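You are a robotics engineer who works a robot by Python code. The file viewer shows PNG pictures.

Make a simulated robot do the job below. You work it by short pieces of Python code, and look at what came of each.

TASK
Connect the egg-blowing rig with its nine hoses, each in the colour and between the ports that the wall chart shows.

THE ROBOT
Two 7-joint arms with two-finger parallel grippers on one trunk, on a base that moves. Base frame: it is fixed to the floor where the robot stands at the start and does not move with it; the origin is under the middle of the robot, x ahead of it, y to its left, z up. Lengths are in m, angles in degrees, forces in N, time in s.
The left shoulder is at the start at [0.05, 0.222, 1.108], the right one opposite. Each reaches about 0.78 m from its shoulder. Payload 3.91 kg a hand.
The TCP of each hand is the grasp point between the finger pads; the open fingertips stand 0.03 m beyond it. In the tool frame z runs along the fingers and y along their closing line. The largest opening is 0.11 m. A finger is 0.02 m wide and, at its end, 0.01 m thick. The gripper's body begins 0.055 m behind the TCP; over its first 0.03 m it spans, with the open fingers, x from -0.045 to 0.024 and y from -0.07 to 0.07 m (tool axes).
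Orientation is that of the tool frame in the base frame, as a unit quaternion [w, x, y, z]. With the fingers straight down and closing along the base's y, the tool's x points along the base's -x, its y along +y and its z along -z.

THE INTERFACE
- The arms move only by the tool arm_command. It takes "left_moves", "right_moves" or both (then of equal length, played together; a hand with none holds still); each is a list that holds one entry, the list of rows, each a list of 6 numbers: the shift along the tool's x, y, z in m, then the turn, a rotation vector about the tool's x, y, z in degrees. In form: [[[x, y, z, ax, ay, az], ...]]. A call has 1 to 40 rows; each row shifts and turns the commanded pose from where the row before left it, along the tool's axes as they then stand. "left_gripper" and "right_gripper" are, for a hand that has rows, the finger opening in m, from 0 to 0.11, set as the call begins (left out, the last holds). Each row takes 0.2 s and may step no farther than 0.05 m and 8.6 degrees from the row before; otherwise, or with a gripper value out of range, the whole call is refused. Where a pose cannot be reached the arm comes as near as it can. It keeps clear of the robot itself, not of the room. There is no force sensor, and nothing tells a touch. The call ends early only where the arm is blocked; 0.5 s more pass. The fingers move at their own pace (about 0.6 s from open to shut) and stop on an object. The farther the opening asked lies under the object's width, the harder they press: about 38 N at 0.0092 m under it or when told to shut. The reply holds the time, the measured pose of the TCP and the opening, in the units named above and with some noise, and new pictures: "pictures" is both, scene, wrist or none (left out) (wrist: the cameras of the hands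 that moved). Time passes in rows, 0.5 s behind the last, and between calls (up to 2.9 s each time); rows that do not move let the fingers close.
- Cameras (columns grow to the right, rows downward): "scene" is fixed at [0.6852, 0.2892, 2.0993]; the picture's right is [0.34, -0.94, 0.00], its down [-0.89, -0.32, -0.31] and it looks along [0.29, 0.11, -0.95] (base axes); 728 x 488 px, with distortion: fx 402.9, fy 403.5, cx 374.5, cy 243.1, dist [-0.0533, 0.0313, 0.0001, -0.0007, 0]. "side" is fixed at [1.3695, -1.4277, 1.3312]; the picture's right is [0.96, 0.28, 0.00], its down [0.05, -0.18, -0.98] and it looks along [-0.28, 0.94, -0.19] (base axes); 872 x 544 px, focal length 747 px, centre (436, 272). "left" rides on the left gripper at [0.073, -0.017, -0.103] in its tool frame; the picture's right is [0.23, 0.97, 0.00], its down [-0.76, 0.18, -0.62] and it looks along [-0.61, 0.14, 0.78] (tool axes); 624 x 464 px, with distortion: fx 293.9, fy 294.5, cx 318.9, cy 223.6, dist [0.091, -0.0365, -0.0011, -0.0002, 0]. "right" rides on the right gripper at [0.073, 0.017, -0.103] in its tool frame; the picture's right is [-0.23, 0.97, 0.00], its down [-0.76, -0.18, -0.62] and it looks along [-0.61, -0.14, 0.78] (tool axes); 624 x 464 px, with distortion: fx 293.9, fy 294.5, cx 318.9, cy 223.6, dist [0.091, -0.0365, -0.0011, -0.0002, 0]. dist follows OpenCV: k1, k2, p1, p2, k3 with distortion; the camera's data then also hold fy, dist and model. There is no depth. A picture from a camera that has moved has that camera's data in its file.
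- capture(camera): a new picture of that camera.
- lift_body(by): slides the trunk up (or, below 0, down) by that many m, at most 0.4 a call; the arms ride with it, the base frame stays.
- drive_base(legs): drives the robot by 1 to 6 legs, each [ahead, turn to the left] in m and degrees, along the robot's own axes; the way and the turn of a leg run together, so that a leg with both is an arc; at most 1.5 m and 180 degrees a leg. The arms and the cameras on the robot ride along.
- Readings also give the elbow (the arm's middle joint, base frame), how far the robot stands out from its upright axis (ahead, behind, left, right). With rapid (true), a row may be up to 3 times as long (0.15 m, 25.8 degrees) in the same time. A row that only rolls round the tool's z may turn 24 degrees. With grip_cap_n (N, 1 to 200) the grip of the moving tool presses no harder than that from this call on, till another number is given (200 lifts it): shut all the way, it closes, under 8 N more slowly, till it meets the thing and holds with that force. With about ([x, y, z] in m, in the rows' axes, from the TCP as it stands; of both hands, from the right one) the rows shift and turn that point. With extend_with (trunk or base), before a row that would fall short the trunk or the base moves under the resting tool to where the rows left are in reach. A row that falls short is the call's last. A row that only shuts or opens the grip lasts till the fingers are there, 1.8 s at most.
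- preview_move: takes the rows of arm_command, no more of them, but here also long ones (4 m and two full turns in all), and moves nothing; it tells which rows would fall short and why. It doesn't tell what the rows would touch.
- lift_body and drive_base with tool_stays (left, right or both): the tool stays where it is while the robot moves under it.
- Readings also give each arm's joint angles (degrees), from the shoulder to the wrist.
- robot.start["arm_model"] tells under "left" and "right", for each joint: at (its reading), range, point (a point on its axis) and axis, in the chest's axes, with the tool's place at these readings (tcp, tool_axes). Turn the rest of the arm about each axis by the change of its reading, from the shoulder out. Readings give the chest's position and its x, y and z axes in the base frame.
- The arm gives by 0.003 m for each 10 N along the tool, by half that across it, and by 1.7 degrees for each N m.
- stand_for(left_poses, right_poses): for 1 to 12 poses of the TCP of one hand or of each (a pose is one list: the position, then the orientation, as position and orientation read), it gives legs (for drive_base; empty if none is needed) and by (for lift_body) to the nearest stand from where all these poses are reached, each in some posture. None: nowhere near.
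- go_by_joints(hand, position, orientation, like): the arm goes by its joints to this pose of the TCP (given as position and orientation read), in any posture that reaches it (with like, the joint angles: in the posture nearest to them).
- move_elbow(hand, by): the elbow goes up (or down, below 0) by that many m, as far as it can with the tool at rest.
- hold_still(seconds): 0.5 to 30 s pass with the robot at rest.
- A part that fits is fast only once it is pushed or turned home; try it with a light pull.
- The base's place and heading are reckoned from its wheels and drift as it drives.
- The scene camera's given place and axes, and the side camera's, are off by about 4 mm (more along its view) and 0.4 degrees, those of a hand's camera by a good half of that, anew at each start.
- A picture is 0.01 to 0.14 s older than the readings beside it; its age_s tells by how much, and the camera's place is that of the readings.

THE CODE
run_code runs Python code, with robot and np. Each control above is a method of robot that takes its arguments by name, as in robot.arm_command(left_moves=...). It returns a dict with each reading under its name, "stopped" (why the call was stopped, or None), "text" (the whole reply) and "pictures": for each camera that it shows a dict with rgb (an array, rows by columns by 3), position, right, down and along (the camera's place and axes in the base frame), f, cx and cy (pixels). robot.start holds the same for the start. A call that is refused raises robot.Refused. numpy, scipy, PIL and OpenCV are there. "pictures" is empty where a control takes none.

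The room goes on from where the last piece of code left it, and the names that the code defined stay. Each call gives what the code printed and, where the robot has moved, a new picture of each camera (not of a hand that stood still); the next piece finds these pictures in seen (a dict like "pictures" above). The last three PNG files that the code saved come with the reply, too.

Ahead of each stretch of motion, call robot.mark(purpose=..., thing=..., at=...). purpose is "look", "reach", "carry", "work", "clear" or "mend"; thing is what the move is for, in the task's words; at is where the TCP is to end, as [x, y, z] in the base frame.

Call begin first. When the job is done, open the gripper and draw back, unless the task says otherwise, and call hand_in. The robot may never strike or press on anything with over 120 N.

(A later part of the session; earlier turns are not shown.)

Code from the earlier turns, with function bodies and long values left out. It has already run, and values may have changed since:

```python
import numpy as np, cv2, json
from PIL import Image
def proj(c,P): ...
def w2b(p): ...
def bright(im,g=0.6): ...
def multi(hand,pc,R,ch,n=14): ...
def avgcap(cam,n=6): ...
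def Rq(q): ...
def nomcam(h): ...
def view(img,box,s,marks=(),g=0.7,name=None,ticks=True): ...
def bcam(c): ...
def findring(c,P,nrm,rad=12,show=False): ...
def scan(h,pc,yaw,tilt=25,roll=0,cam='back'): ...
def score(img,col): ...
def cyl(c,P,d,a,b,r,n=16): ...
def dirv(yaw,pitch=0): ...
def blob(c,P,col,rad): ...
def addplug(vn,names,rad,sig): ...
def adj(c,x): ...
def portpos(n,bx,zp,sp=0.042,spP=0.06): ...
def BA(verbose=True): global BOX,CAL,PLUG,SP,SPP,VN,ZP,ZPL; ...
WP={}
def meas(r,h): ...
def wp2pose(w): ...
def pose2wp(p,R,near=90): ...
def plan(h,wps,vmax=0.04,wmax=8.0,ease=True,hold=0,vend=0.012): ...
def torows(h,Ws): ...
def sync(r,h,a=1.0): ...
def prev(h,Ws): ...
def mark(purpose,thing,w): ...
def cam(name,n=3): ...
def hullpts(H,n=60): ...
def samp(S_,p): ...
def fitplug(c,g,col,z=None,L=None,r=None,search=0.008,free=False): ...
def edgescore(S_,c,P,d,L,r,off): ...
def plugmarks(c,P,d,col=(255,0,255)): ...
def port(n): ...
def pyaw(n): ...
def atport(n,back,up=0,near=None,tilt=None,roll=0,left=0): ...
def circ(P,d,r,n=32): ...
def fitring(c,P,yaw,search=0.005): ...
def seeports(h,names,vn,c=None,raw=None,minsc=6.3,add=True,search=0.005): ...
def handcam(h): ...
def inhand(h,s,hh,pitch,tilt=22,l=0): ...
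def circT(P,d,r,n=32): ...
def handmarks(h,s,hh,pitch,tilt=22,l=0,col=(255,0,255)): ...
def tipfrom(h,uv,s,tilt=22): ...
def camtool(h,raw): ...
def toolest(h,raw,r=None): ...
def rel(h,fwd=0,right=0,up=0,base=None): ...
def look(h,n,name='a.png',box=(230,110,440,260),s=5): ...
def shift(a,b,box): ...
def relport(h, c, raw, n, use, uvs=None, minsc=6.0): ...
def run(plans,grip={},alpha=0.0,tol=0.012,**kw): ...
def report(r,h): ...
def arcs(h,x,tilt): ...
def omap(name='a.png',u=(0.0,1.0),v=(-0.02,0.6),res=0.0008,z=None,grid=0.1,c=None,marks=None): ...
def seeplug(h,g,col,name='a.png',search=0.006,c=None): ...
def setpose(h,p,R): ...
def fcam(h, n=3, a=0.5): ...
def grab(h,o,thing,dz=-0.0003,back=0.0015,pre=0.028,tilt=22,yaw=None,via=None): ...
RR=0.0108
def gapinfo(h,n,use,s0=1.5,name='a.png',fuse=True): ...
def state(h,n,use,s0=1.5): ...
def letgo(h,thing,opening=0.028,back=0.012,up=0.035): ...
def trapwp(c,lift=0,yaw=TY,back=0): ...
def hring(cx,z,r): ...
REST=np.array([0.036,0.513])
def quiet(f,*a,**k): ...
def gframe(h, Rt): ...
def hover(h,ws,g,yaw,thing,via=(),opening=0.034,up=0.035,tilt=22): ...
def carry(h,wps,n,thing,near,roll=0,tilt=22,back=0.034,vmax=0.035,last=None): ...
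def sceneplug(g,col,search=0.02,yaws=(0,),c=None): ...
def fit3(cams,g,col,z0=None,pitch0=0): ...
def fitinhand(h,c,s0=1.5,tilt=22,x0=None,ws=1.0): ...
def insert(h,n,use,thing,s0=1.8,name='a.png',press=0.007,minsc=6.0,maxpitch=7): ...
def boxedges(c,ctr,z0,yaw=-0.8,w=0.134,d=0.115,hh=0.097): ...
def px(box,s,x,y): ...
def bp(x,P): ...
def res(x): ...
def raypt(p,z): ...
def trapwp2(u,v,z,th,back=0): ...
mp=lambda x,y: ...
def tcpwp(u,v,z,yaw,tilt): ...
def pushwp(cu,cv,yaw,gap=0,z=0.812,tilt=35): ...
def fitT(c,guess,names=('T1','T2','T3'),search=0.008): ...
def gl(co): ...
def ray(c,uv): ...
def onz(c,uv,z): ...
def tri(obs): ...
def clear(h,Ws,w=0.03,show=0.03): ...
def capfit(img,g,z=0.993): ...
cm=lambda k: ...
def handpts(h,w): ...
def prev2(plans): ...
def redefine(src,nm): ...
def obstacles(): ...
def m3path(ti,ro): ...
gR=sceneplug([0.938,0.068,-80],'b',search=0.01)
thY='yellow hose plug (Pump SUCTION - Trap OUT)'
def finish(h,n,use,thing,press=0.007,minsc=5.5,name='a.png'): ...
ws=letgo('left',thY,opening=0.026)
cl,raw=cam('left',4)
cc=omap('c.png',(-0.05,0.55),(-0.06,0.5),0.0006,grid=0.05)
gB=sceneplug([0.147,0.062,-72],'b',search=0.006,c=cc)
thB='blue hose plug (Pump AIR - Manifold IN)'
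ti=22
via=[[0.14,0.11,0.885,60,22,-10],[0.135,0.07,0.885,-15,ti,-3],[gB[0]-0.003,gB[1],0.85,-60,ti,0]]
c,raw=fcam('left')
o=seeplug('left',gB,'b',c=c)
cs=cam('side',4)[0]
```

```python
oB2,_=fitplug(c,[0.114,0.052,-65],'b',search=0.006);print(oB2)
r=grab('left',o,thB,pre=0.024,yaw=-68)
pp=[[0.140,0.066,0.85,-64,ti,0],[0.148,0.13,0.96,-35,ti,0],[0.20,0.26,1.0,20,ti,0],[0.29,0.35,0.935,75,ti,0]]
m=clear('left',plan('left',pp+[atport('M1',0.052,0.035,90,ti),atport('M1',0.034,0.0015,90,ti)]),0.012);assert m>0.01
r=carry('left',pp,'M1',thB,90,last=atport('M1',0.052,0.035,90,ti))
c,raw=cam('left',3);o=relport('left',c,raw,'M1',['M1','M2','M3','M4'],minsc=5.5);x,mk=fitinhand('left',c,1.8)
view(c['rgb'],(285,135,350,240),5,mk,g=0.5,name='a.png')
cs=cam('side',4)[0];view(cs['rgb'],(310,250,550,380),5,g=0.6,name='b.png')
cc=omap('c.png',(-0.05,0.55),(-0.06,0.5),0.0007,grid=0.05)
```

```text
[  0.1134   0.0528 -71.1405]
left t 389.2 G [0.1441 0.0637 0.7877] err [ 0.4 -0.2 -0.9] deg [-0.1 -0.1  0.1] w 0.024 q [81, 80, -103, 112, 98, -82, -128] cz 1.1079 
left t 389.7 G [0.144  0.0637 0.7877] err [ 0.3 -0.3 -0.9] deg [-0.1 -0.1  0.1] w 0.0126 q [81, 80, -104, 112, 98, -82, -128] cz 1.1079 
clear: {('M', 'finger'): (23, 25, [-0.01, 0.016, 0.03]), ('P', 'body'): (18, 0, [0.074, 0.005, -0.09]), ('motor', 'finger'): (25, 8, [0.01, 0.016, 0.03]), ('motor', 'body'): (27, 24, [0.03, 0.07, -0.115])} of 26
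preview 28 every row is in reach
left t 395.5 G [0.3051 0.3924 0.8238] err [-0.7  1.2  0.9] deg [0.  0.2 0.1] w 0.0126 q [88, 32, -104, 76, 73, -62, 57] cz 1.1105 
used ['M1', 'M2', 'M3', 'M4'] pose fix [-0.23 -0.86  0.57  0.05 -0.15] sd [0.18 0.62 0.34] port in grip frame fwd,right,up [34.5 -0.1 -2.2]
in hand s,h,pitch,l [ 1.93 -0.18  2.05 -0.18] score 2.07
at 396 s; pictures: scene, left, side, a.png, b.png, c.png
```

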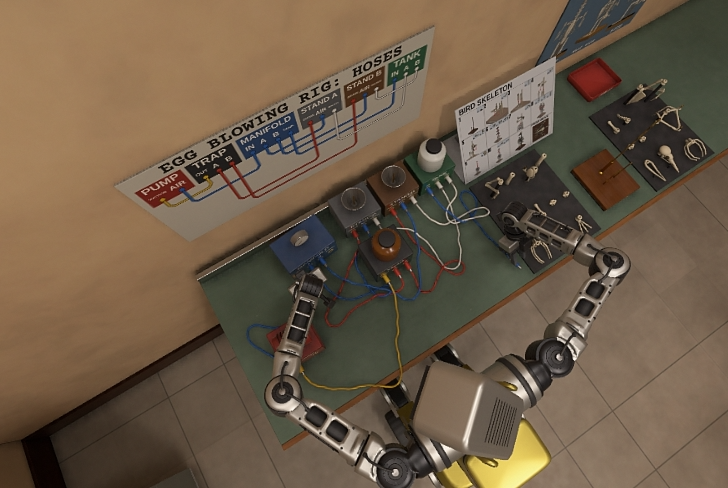

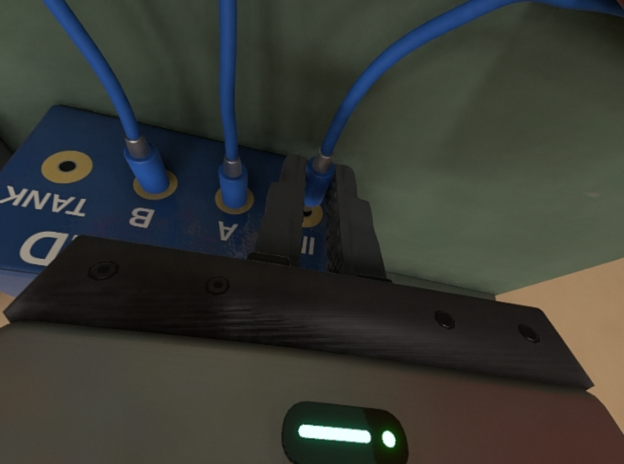

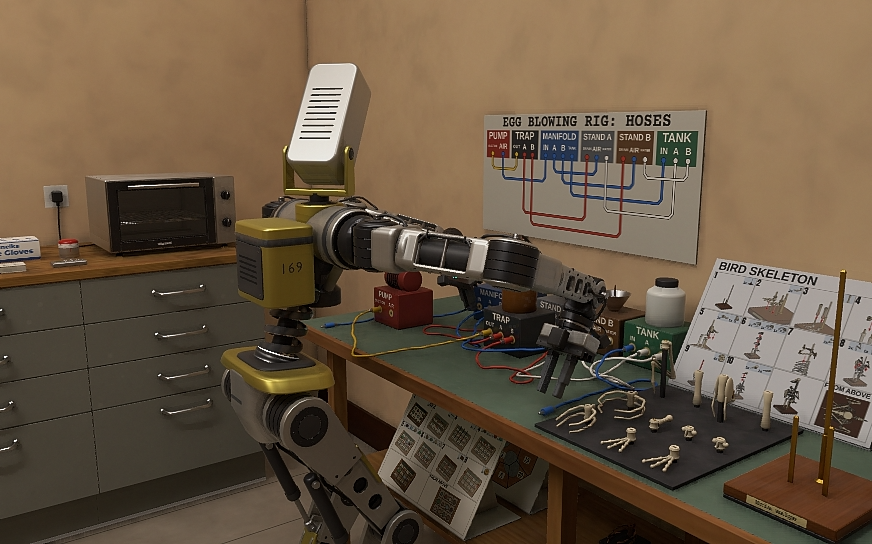

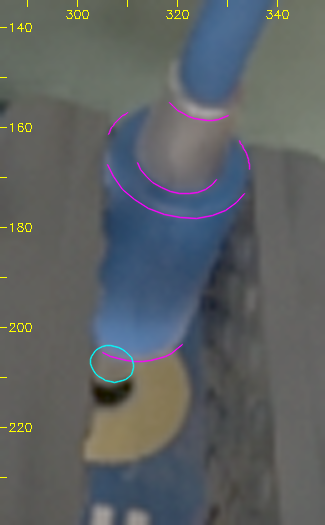

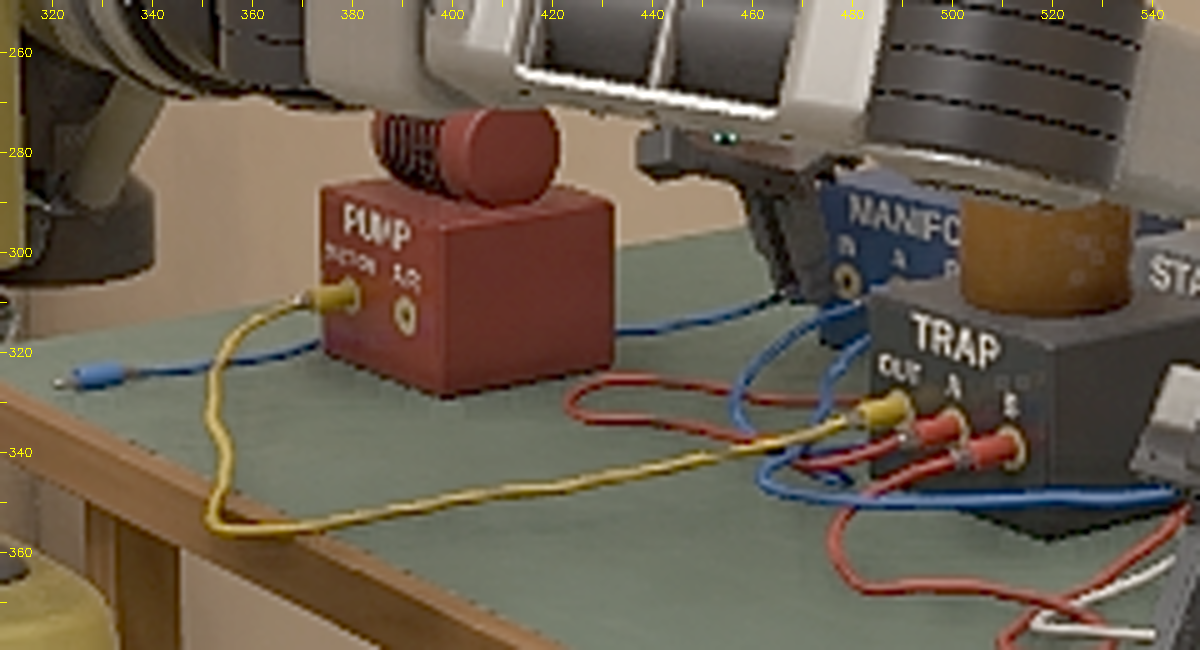

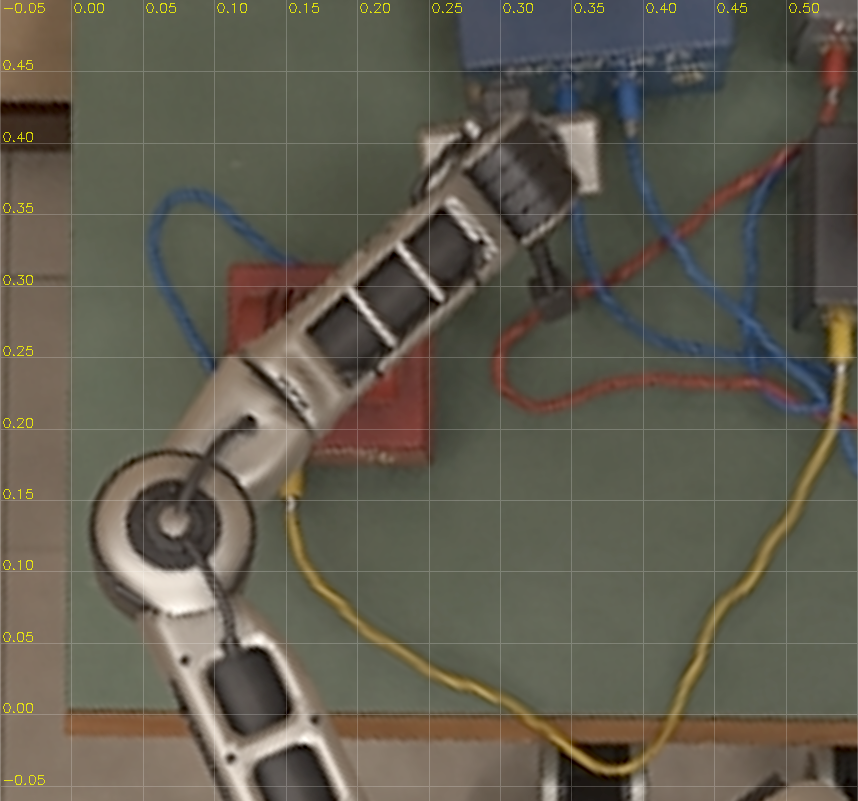

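```python
ok=insert('left','M1',['M1','M2','M3','M4'],thB,minsc=5.5)
```

```text
hand [ 2.  -0.2  2.1 -0.2] port [34.1 -0.1 -2. ] gap 5.6 right 0.1 up -0.4
hand [ 2.1 -0.5  0.2  0.1] port [31.6  0.  -1.8] gap 3.0 right 0.2 up 0.0
   port [23.4 -0.  -2.8] shoulder gap 9.3 give 1.3
   port [17.6  0.  -2.8] shoulder gap 3.4 give 7.8
   port [17.1 -0.2 -2.3] shoulder gap 3.0 give -2.5
SEATED
at 399 s; pictures: scene, left, side, a.png
```

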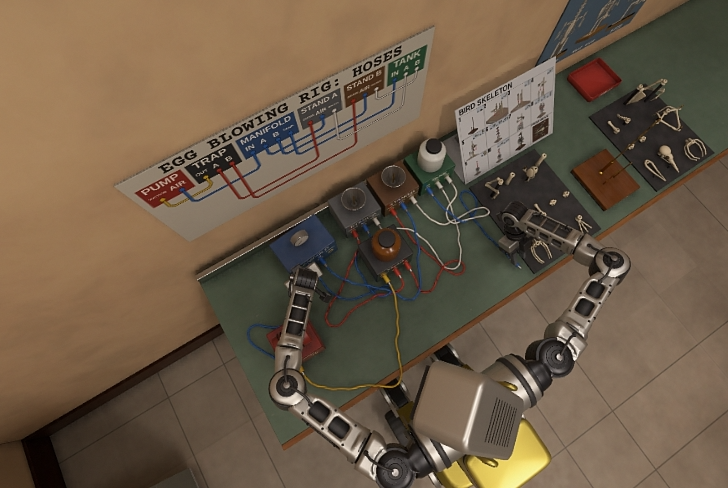

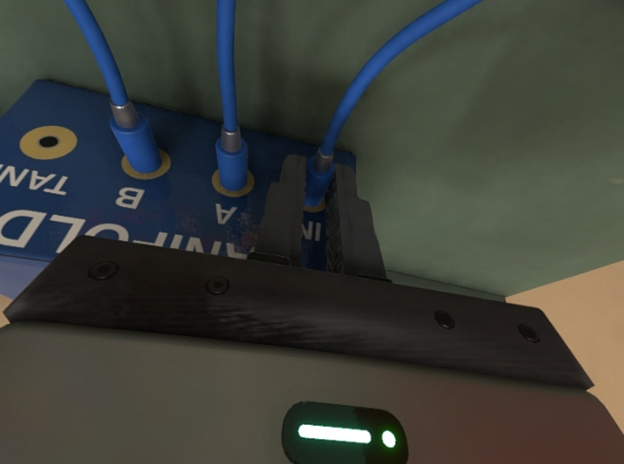

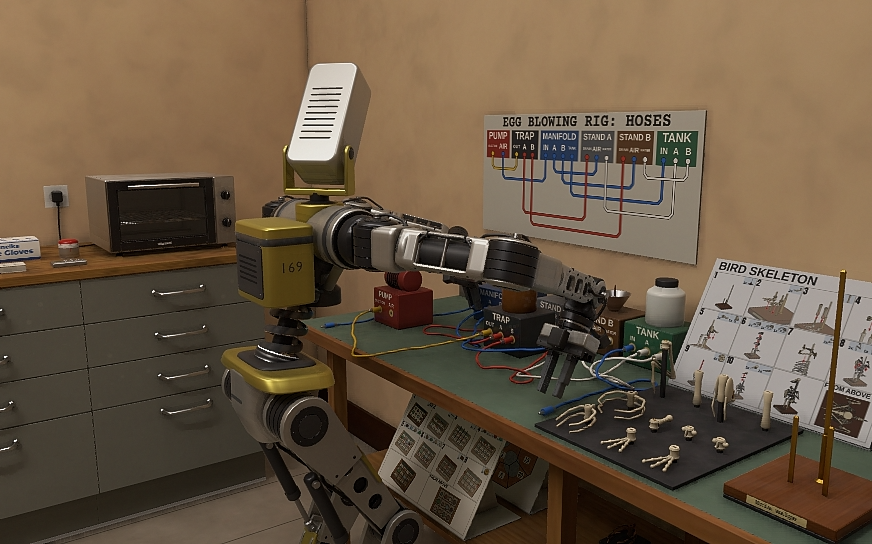

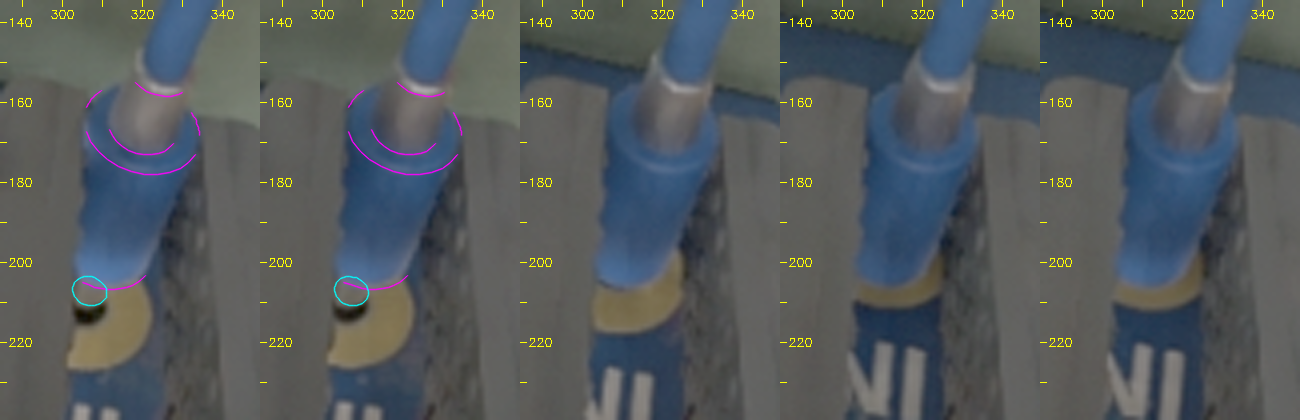

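```python
ws=letgo('left',thB,opening=0.026)
cl,raw=cam('left',4);view(cl['rgb'],(100,100,370,230),4,g=0.5,name='b.png')
cs=cam('side',6)[0];view(cs['rgb'],(310,300,400,345),12,g=0.6,name='a.png')
ref=proj(cs,np.array([*oB2[:2],ZPL]))[0];print(ref,'(seen then at 334.7,324.2)')
off=ref-np.array([334.7,324.2])
print([onz(cs,np.array(p)+off,z).round(4) for p,z in[((329.3,325.2),ZPL),((321.5,326.3),ZPL),((345,324.2),0.786),((360,322.5),0.785),((372,319.3),0.785)]])
```

```text
left t 400.0 G [0.3053 0.4059 0.823 ] err [ 0.8 -1.7 -0.3] deg [-0.1  0.1  0.2] w 0.0266 q [88, 28, -104, 68, 78, -63, 51] cz 1.1099 
[333.9834 322.9945] (seen then at 334.7,324.2)
[array([0.1141, 0.0354, 0.7888]), array([0.1117, 0.0122, 0.7888]), array([0.1214, 0.0813, 0.786 ]), array([0.127 , 0.1271, 0.785 ]), array([0.1161, 0.1738, 0.785 ])]
at 400 s; pictures: scene, left, side, b.png, a.png
```

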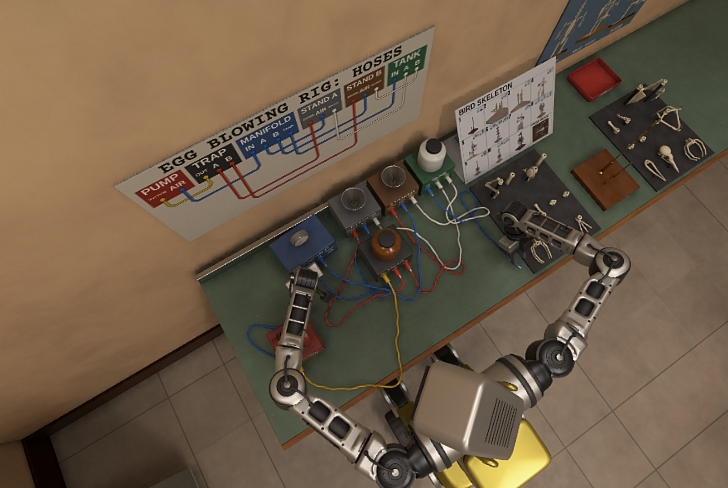

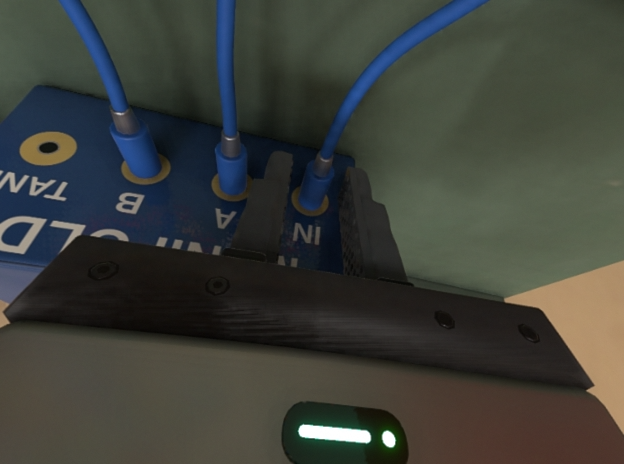

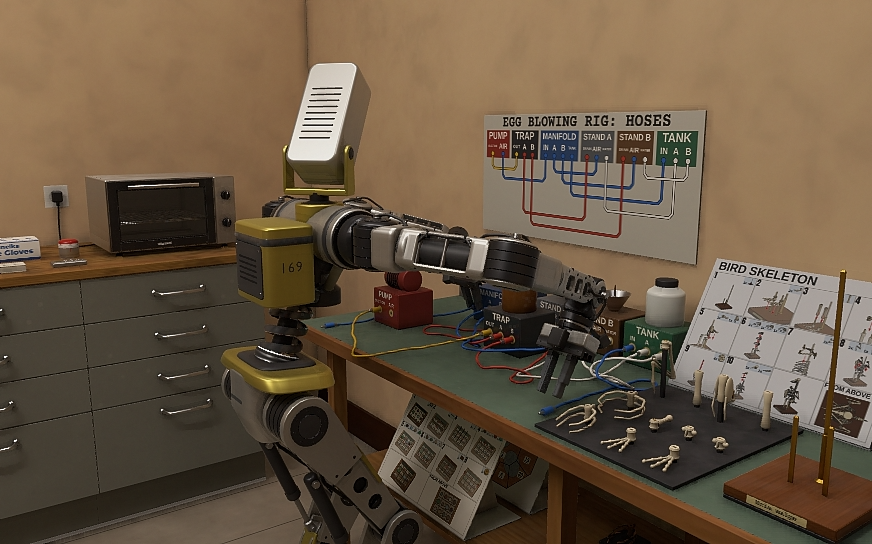

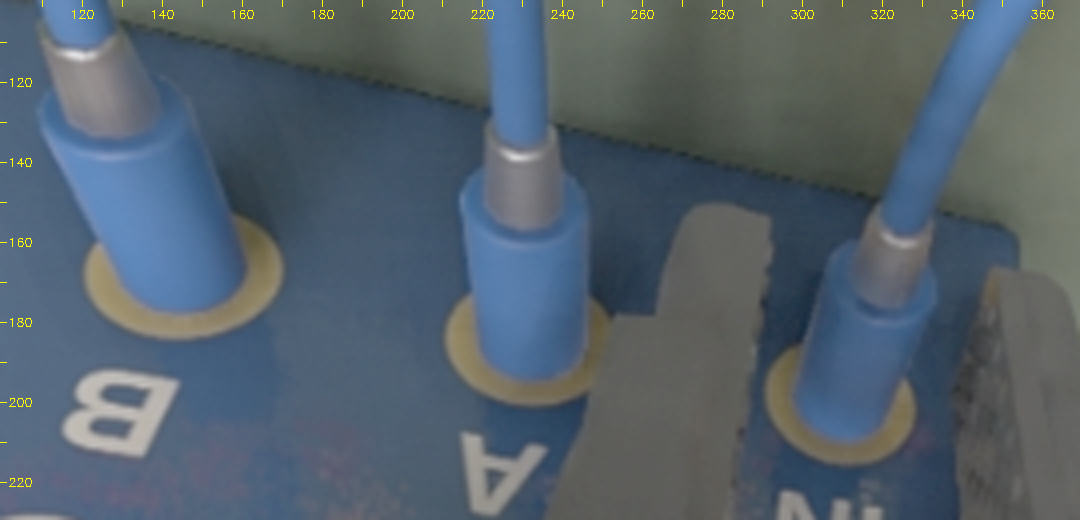

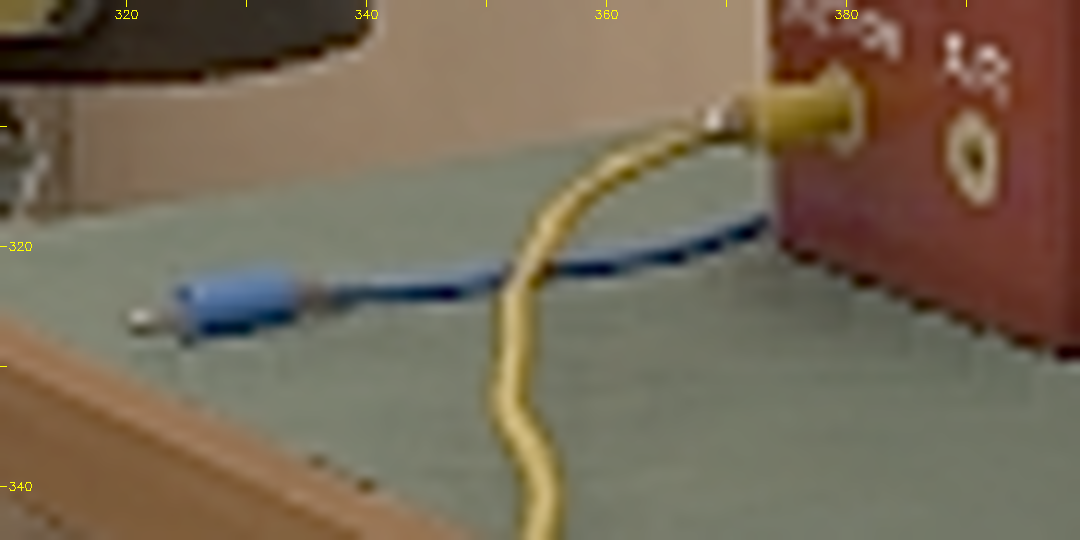

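```python
gB=np.array([0.112,0.035,-94]);ti=20
via=[[0.29,0.37,0.925,80,22,0],[0.21,0.26,1.0,25,22,0],[0.125,0.10,0.96,-50,ti,0],[0.11,0.04,0.87,-84,ti,0]]
m=clear('left',plan('left',ws+via+[[*gB[:2],ZPL+0.035,-90,ti,0]])+[np.array([*gB[:2],ZPL,-90,ti,0])],0.026);assert m>0.006
r=hover('left',ws,gB,-90,thB,via=via,opening=0.028,tilt=ti)
c,raw=fcam('left');o=seeplug('left',gB,'b',c=c,search=0.012)
cc=omap('c.png',(-0.05,0.55),(-0.06,0.5),0.0007,grid=0.05)
for dy in(0,4,8): clear('left',[[o[0],o[1]+0.0015,ZPL,o[2]+dy,ti,0]],0.026)
```

```text
clear: {('M', 'finger'): (11, 0, [-0.01, -0.023, 0.03]), ('P', 'body'): (10, 28, [0.093, 0.005, -0.108])} of 29
preview 29 every row is in reach
left t 406.1 G [0.1128 0.0357 0.8229] err [ 0.8 -1.2 -0.9] deg [-0.3 -0.1  0.1] w 0.0285 q [82, 88, -98, 120, 93, -93, -147] cz 1.1061 
plug [  0.1131   0.0365 -90.9911] moved [1.1 1.5] score 6.4
clear: {('P', 'body'): (7, 0, [0.093, 0.005, -0.108]), ('motor', 'body'): (28, 0, [0.093, 0.005, -0.125])} of 1
clear: {('P', 'body'): (12, 0, [0.093, 0.005, -0.108])} of 1
clear: {('P', 'body'): (20, 0, [0.093, 0.005, -0.108])} of 1
at 406 s; pictures: scene, left, side, a.png, c.png
```

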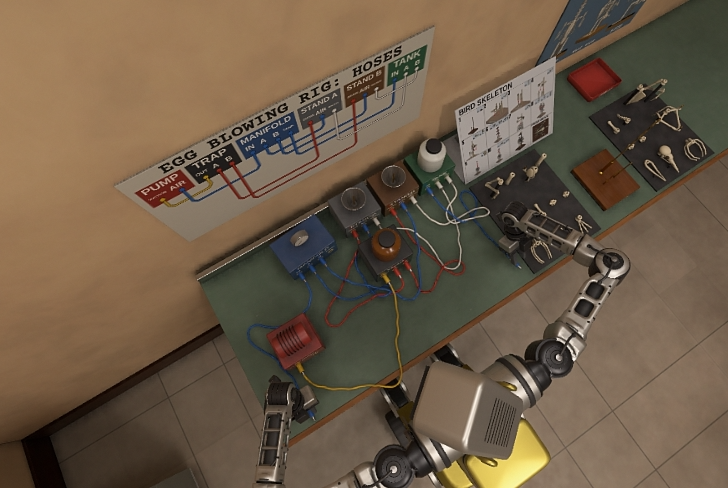

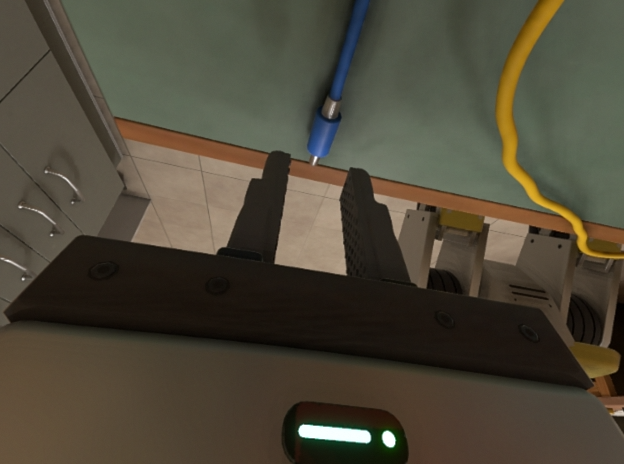

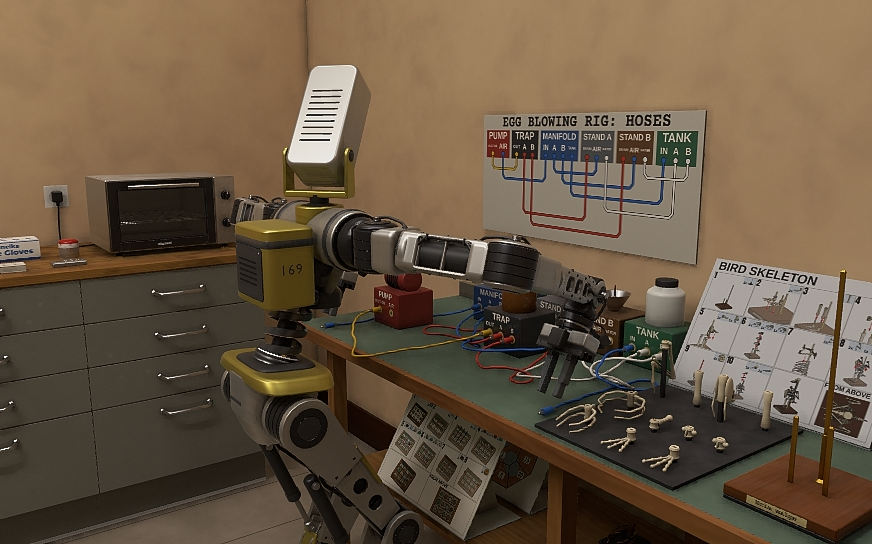

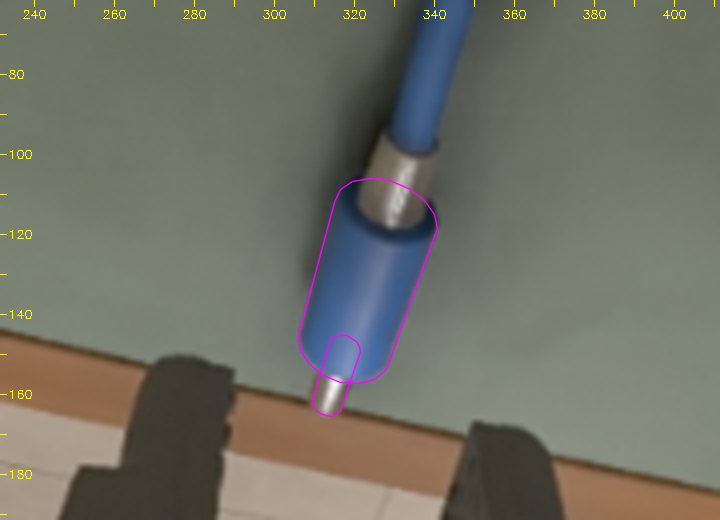

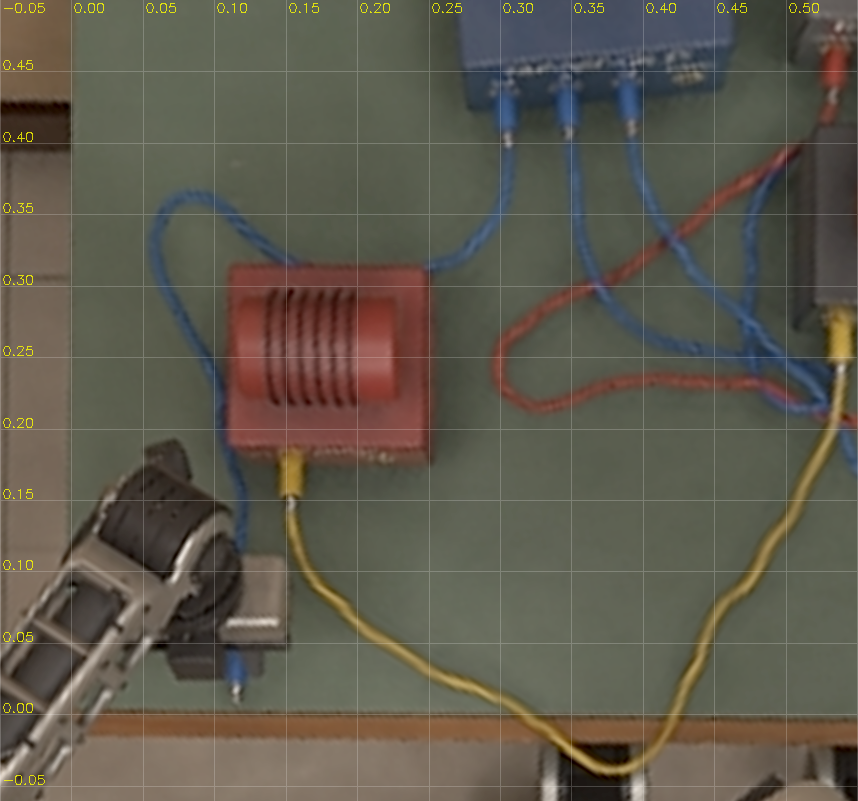

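```python
ro=-13
r=grab('left',o,thB,pre=0.026,yaw=-86,tilt=ti)
pp=[[0.112,0.04,0.835,-78,ti,0],[0.145,0.05,0.875,-15,ti,-6],[0.195,0.09,0.875,55,ti,-14]]
la=atport('P2',0.048,0.028,90,ti,ro)
m=clear('left',plan('left',pp+[la,atport('P2',0.034,0.0015,90,ti,ro)]),0.012);assert m>0.008
clear('left',[atport('P2',0.012,0,90,ti-3,ro)],0.012)
r=carry('left',pp,'P2',thB,90,tilt=ti,roll=ro,last=la)
c,raw=cam('left',3);o=relport('left',c,raw,'P2',['P1','P2'],minsc=5.5);x,mk=fitinhand('left',c,1.8,tilt=ti)
view(c['rgb'],(285,135,350,240),5,mk,g=0.5,name='a.png')
cs=cam('side',4)[0];view(cs['rgb'],(310,250,550,380),5,g=0.6,name='b.png')
cc=omap('c.png',(-0.05,0.55),(-0.06,0.5),0.0007,grid=0.05)
```

```text
left t 407.2 G [0.1138 0.037  0.787 ] err [ 0.6 -1.1 -1.5] deg [ 0.  -0.3  0.2] w 0.0255 q [78, 86, -102, 117, 90, -85, -144] cz 1.1105 
left t 407.7 G [0.1139 0.0372 0.787 ] err [ 0.7 -0.9 -1.5] deg [ 0.2 -0.3 -0. ] w 0.0126 q [78, 86, -102, 117, 90, -85, -144] cz 1.1105 
clear: {('P', 'finger'): (23, 25, [-0.01, 0.006, 0.03]), ('P', 'body'): (20, 0, [0.093, 0.005, -0.09])} of 26
clear: {('P', 'finger'): (1, 0, [-0.01, 0.006, 0.03]), ('P', 'body'): (14, 0, [-0.028, 0.07, -0.055]), ('motor', 'finger'): (23, 0, [-0.01, 0.006, 0.03]), ('motor', 'body'): (14, 0, [-0.046, -0.02, -0.055])} of 1
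preview 28 every row is in reach
left t 413.7 G [0.2161 0.1412 0.8217] err [-0.5 -0.8 -1.3] deg [ 0.1 -0.1  0.1] w 0.0126 q [70, 87, -91, 133, 66, -53, 55] cz 1.1103 
used ['P1'] pose fix [-1.14  1.    2.02 -0.02  0.23] sd [0.51 1.23 0.91] port in grip frame fwd,right,up [31.5  1.1 -4.5]
in hand s,h,pitch,l [ 2.19 -0.48  5.25  0.12] score 2.31
at 414 s; pictures: scene, left, side, a.png, b.png, c.png
```

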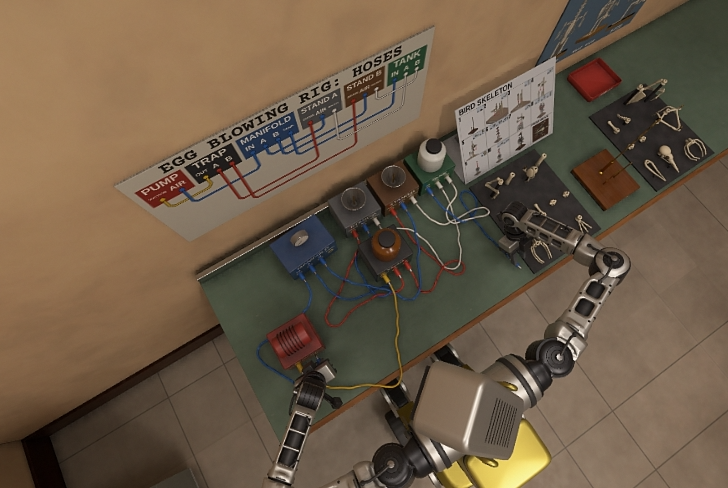

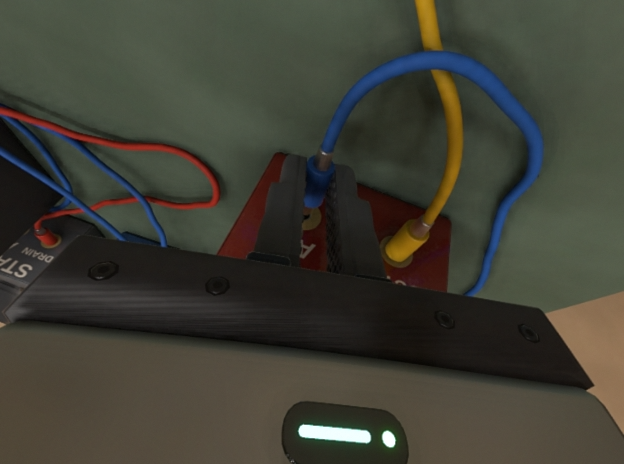

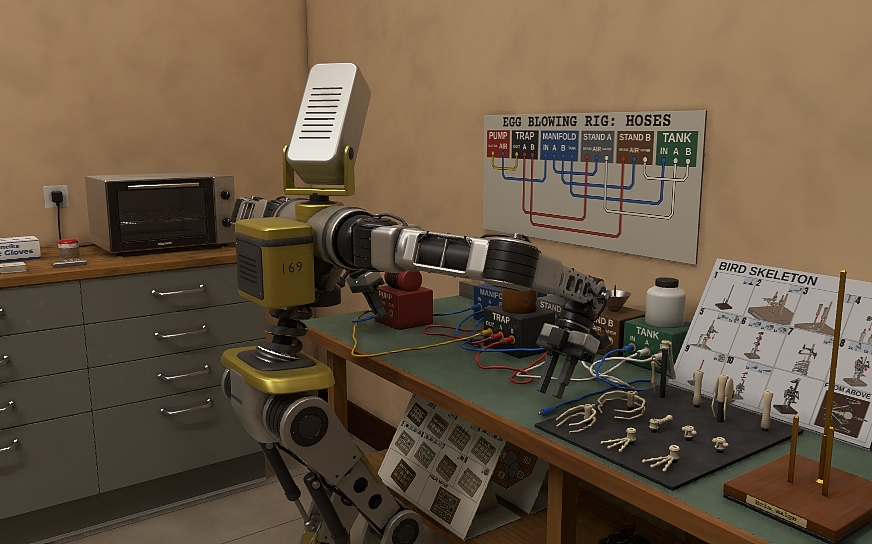

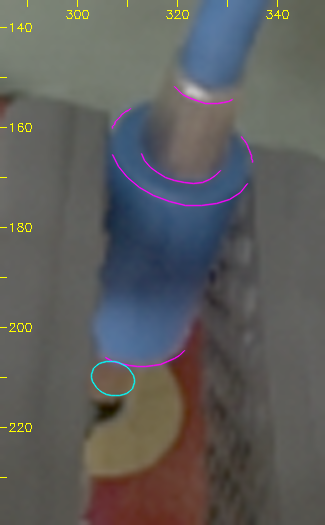

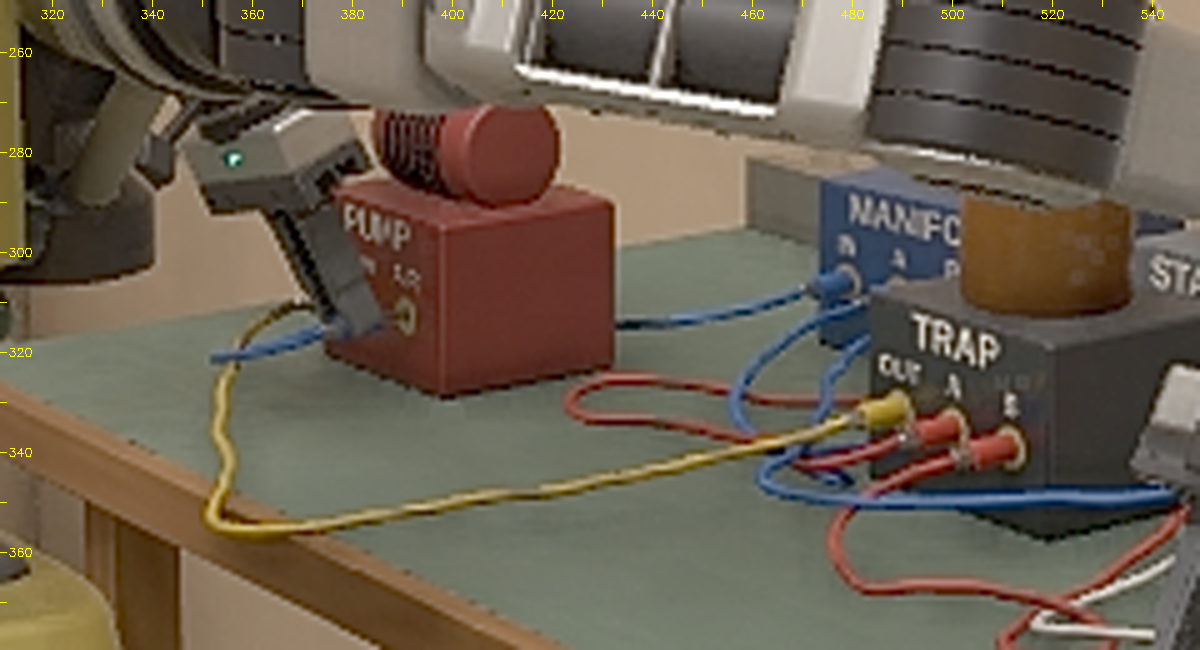

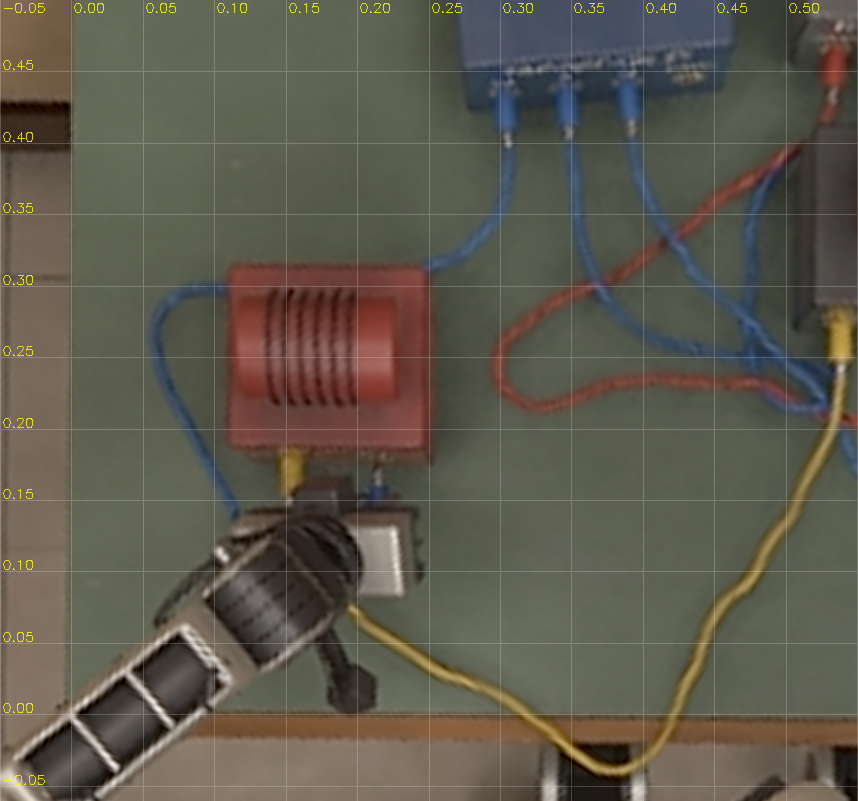

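```python
c,raw=fcam('left',5);mk=[]
for n in('P1','P2'):
    Q,s=fitring(c,port(n),pyaw(n),0.006);print(n,((Q-port(n))*1e3).round(1),round(s,1));mk+=[(proj(c,circ(Q,dirv(pyaw(n)),RR)),(0,255,0),'c'),(proj(c,circ(port(n),dirv(pyaw(n)),RR)),(255,0,255),'c')]
view(c['rgb'],(280,185,430,280),8,mk,g=0.5,name='a.png')
o=relport('left',c,raw,'P2',['P2'],minsc=5)
```

```text
P1 [ 0.9 -0.  -4.5] 7.5
P2 [ 0.5 -0.   1.1] 5.9
used ['P2'] pose fix [-0.5  -0.47 -0.76  0.    0.  ] sd [0.31 1.26 0.86] port in grip frame fwd,right,up [34.3  0.7 -0.7]
at 414 s; pictures: a.png
```

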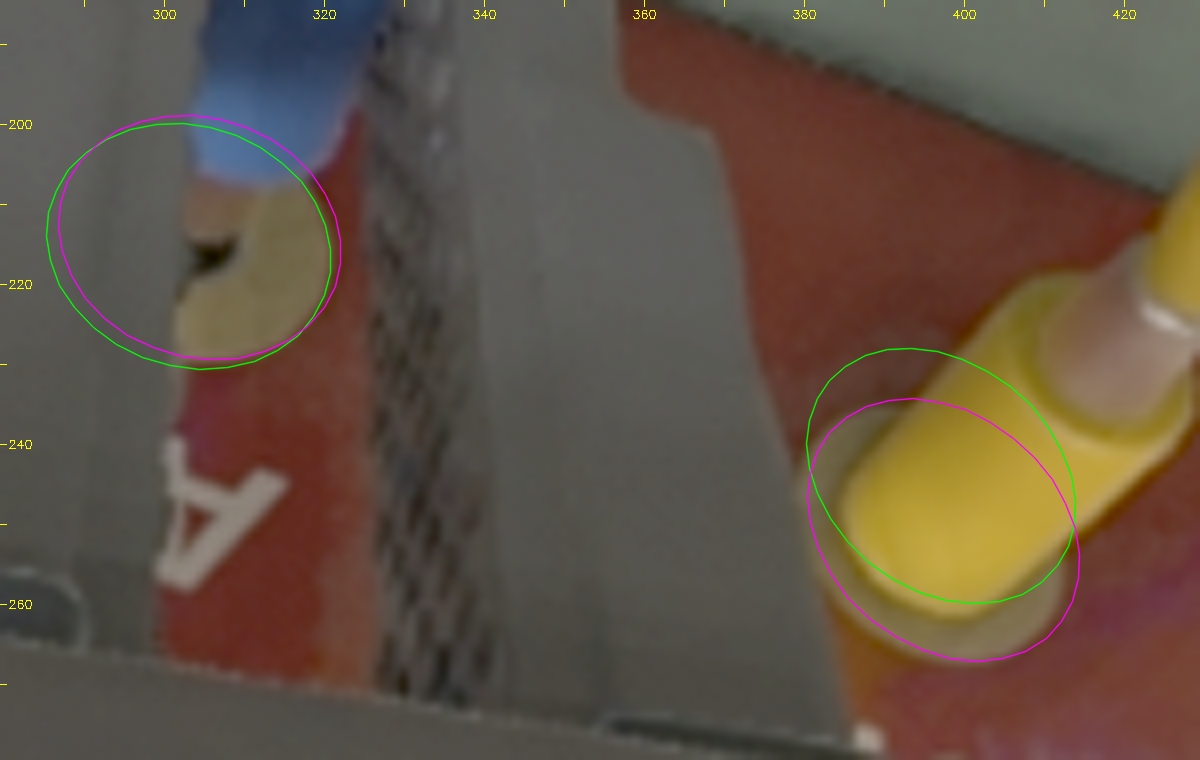

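```python
ok=insert('left','P2',['P2'],thB,minsc=4.6)
```

```text
hand [ 2.2 -0.5  5.4  0.1] port [34.2  0.7 -0.6] gap 5.5 right 0.9 up 0.9
hand [ 2.2 -0.7  0.2  0.1] port [31.2 -0.8 -2.1] gap 2.5 right -0.6 up -0.3
   port [22.4 -0.6 -3.6] shoulder gap 8.2 give 1.1
   port [17.9 -0.4 -0.9] shoulder gap 3.7 give 7.3
   port [17.5 -0.5 -0.7] shoulder gap 3.3 give -3.2
SEATED
at 421 s; pictures: scene, left, side, a.png
```

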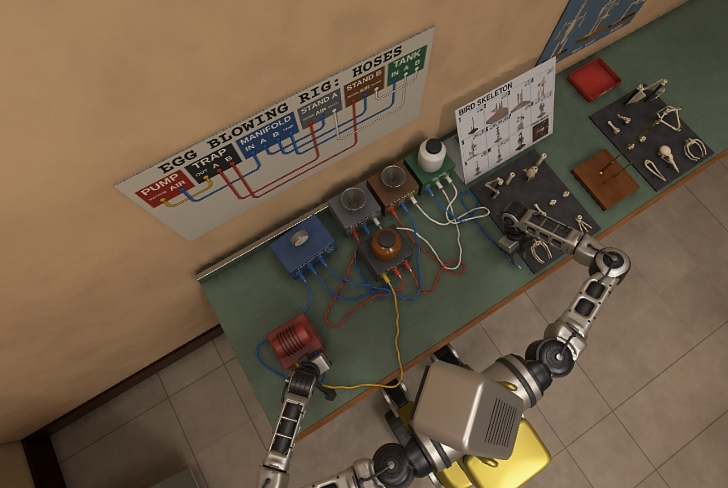

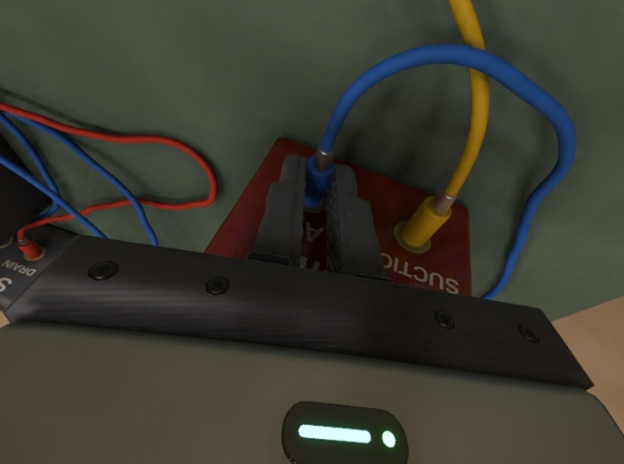

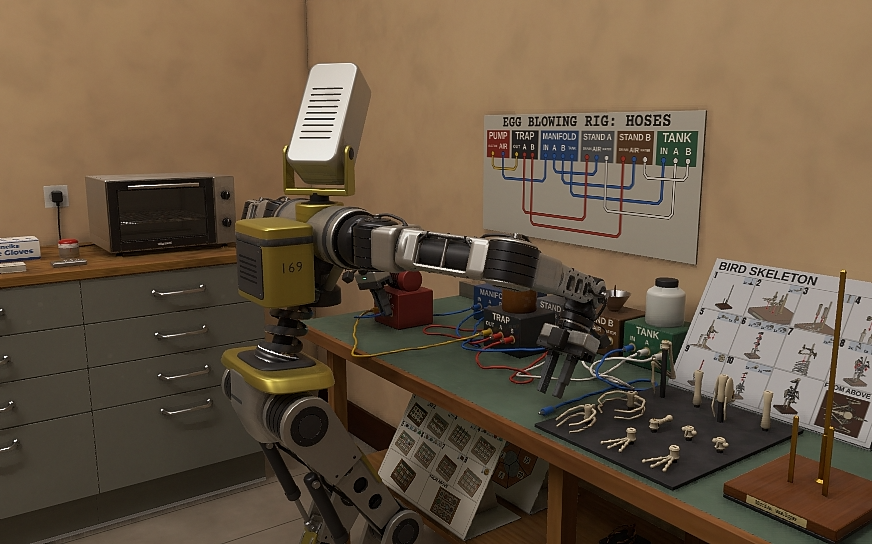

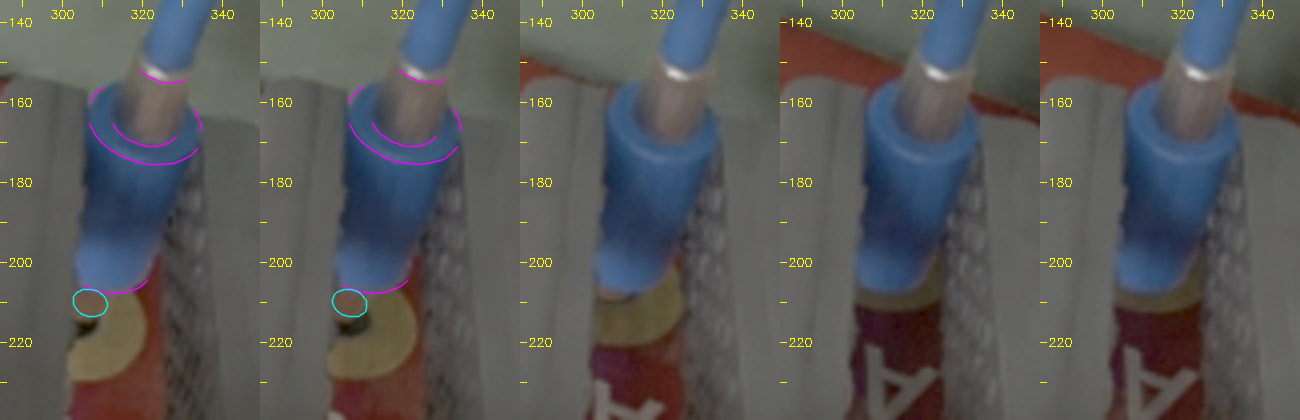

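```python
print(WP)
c=omap('a.png',(0.0,1.1),(-0.08,0.65),0.0009)
Image.fromarray(bright(avgcap('left',3)['rgb'],0.7)).save('b.png')
Image.fromarray(bright(avgcap('right',3)['rgb'],0.7)).save('c.png')
```

```text
    ob=[];fs={m:fitring(c,port(m),pyaw(m),0.006) for m in use}
{'left': array([  0.2163,   0.1572,   0.8234,  89.1095,  14.8661, -13.1261]), 'right': array([  0.9392,   0.0701,   0.8238, -85.    ,  30.    ,   0.    ])}
at 421 s; pictures: a.png, b.png, c.png
```

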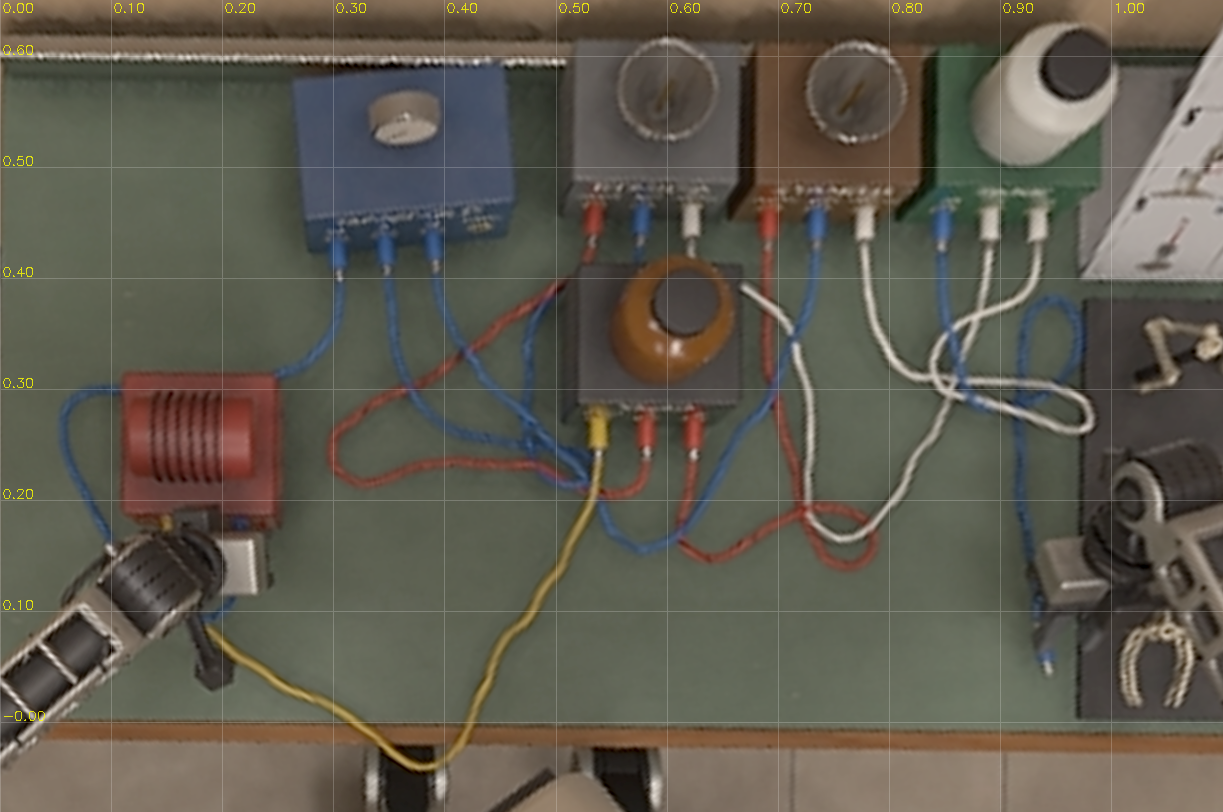

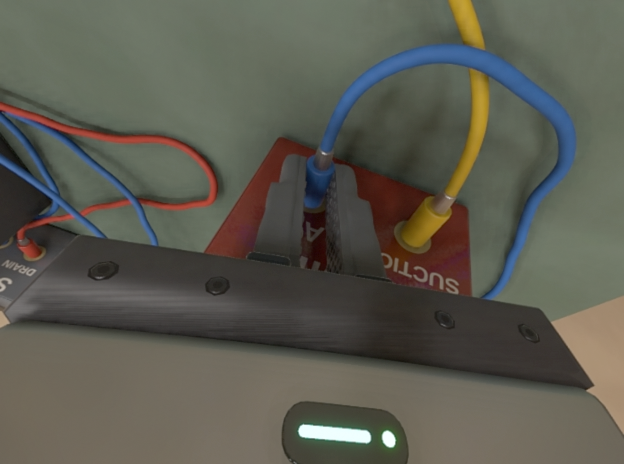

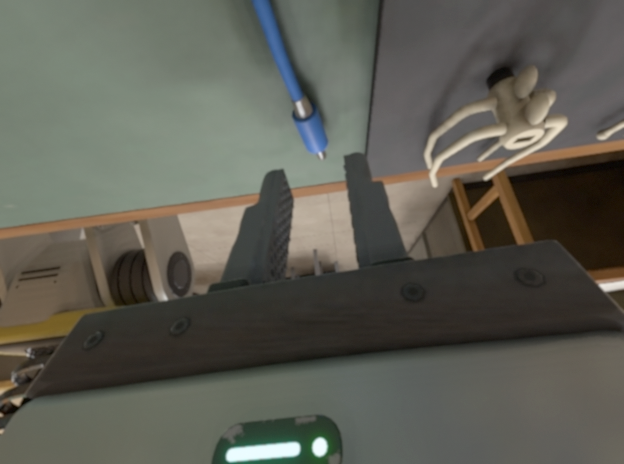

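```python
print(REST, thB)
ws=letgo('left',thB,opening=0.026)
c,raw=cam('left',4)
view(c['rgb'],(270,120,480,280),5,name='a.png',g=0.55)
Ws=plan('left',ws+[[0.17,0.10,0.97,88,18,-12],[0.10,0.06,1.02,85,18,-10]])
prev('left',Ws);clear('left',Ws,0.026)
c,raw=fcam('right');o=seeplug('right',gR,'b',c=c,name='b.png')
```

```text
[0.036 0.513] blue hose plug (Pump AIR - Manifold IN)
left t 421.8 G [0.2169 0.1586 0.8242] err [0.6 0.3 0.7] deg [-0.1 -0.2  0.3] w 0.0264 q [71, 82, -88, 127, 76, -59, 49] cz 1.1097 
preview 10 every row is in reach
clear: {('P', 'finger'): (11, 0, [-0.01, -0.023, 0.03]), ('P', 'body'): (30, 0, [-0.028, 0.07, -0.055]), ('motor', 'body'): (20, 0, [-0.046, -0.02, -0.055])} of 10
plug [  0.9399   0.0655 -83.6649] moved [ 0.5 -2.6] score 6.8
at 422 s; pictures: scene, left, side, a.png, b.png
```

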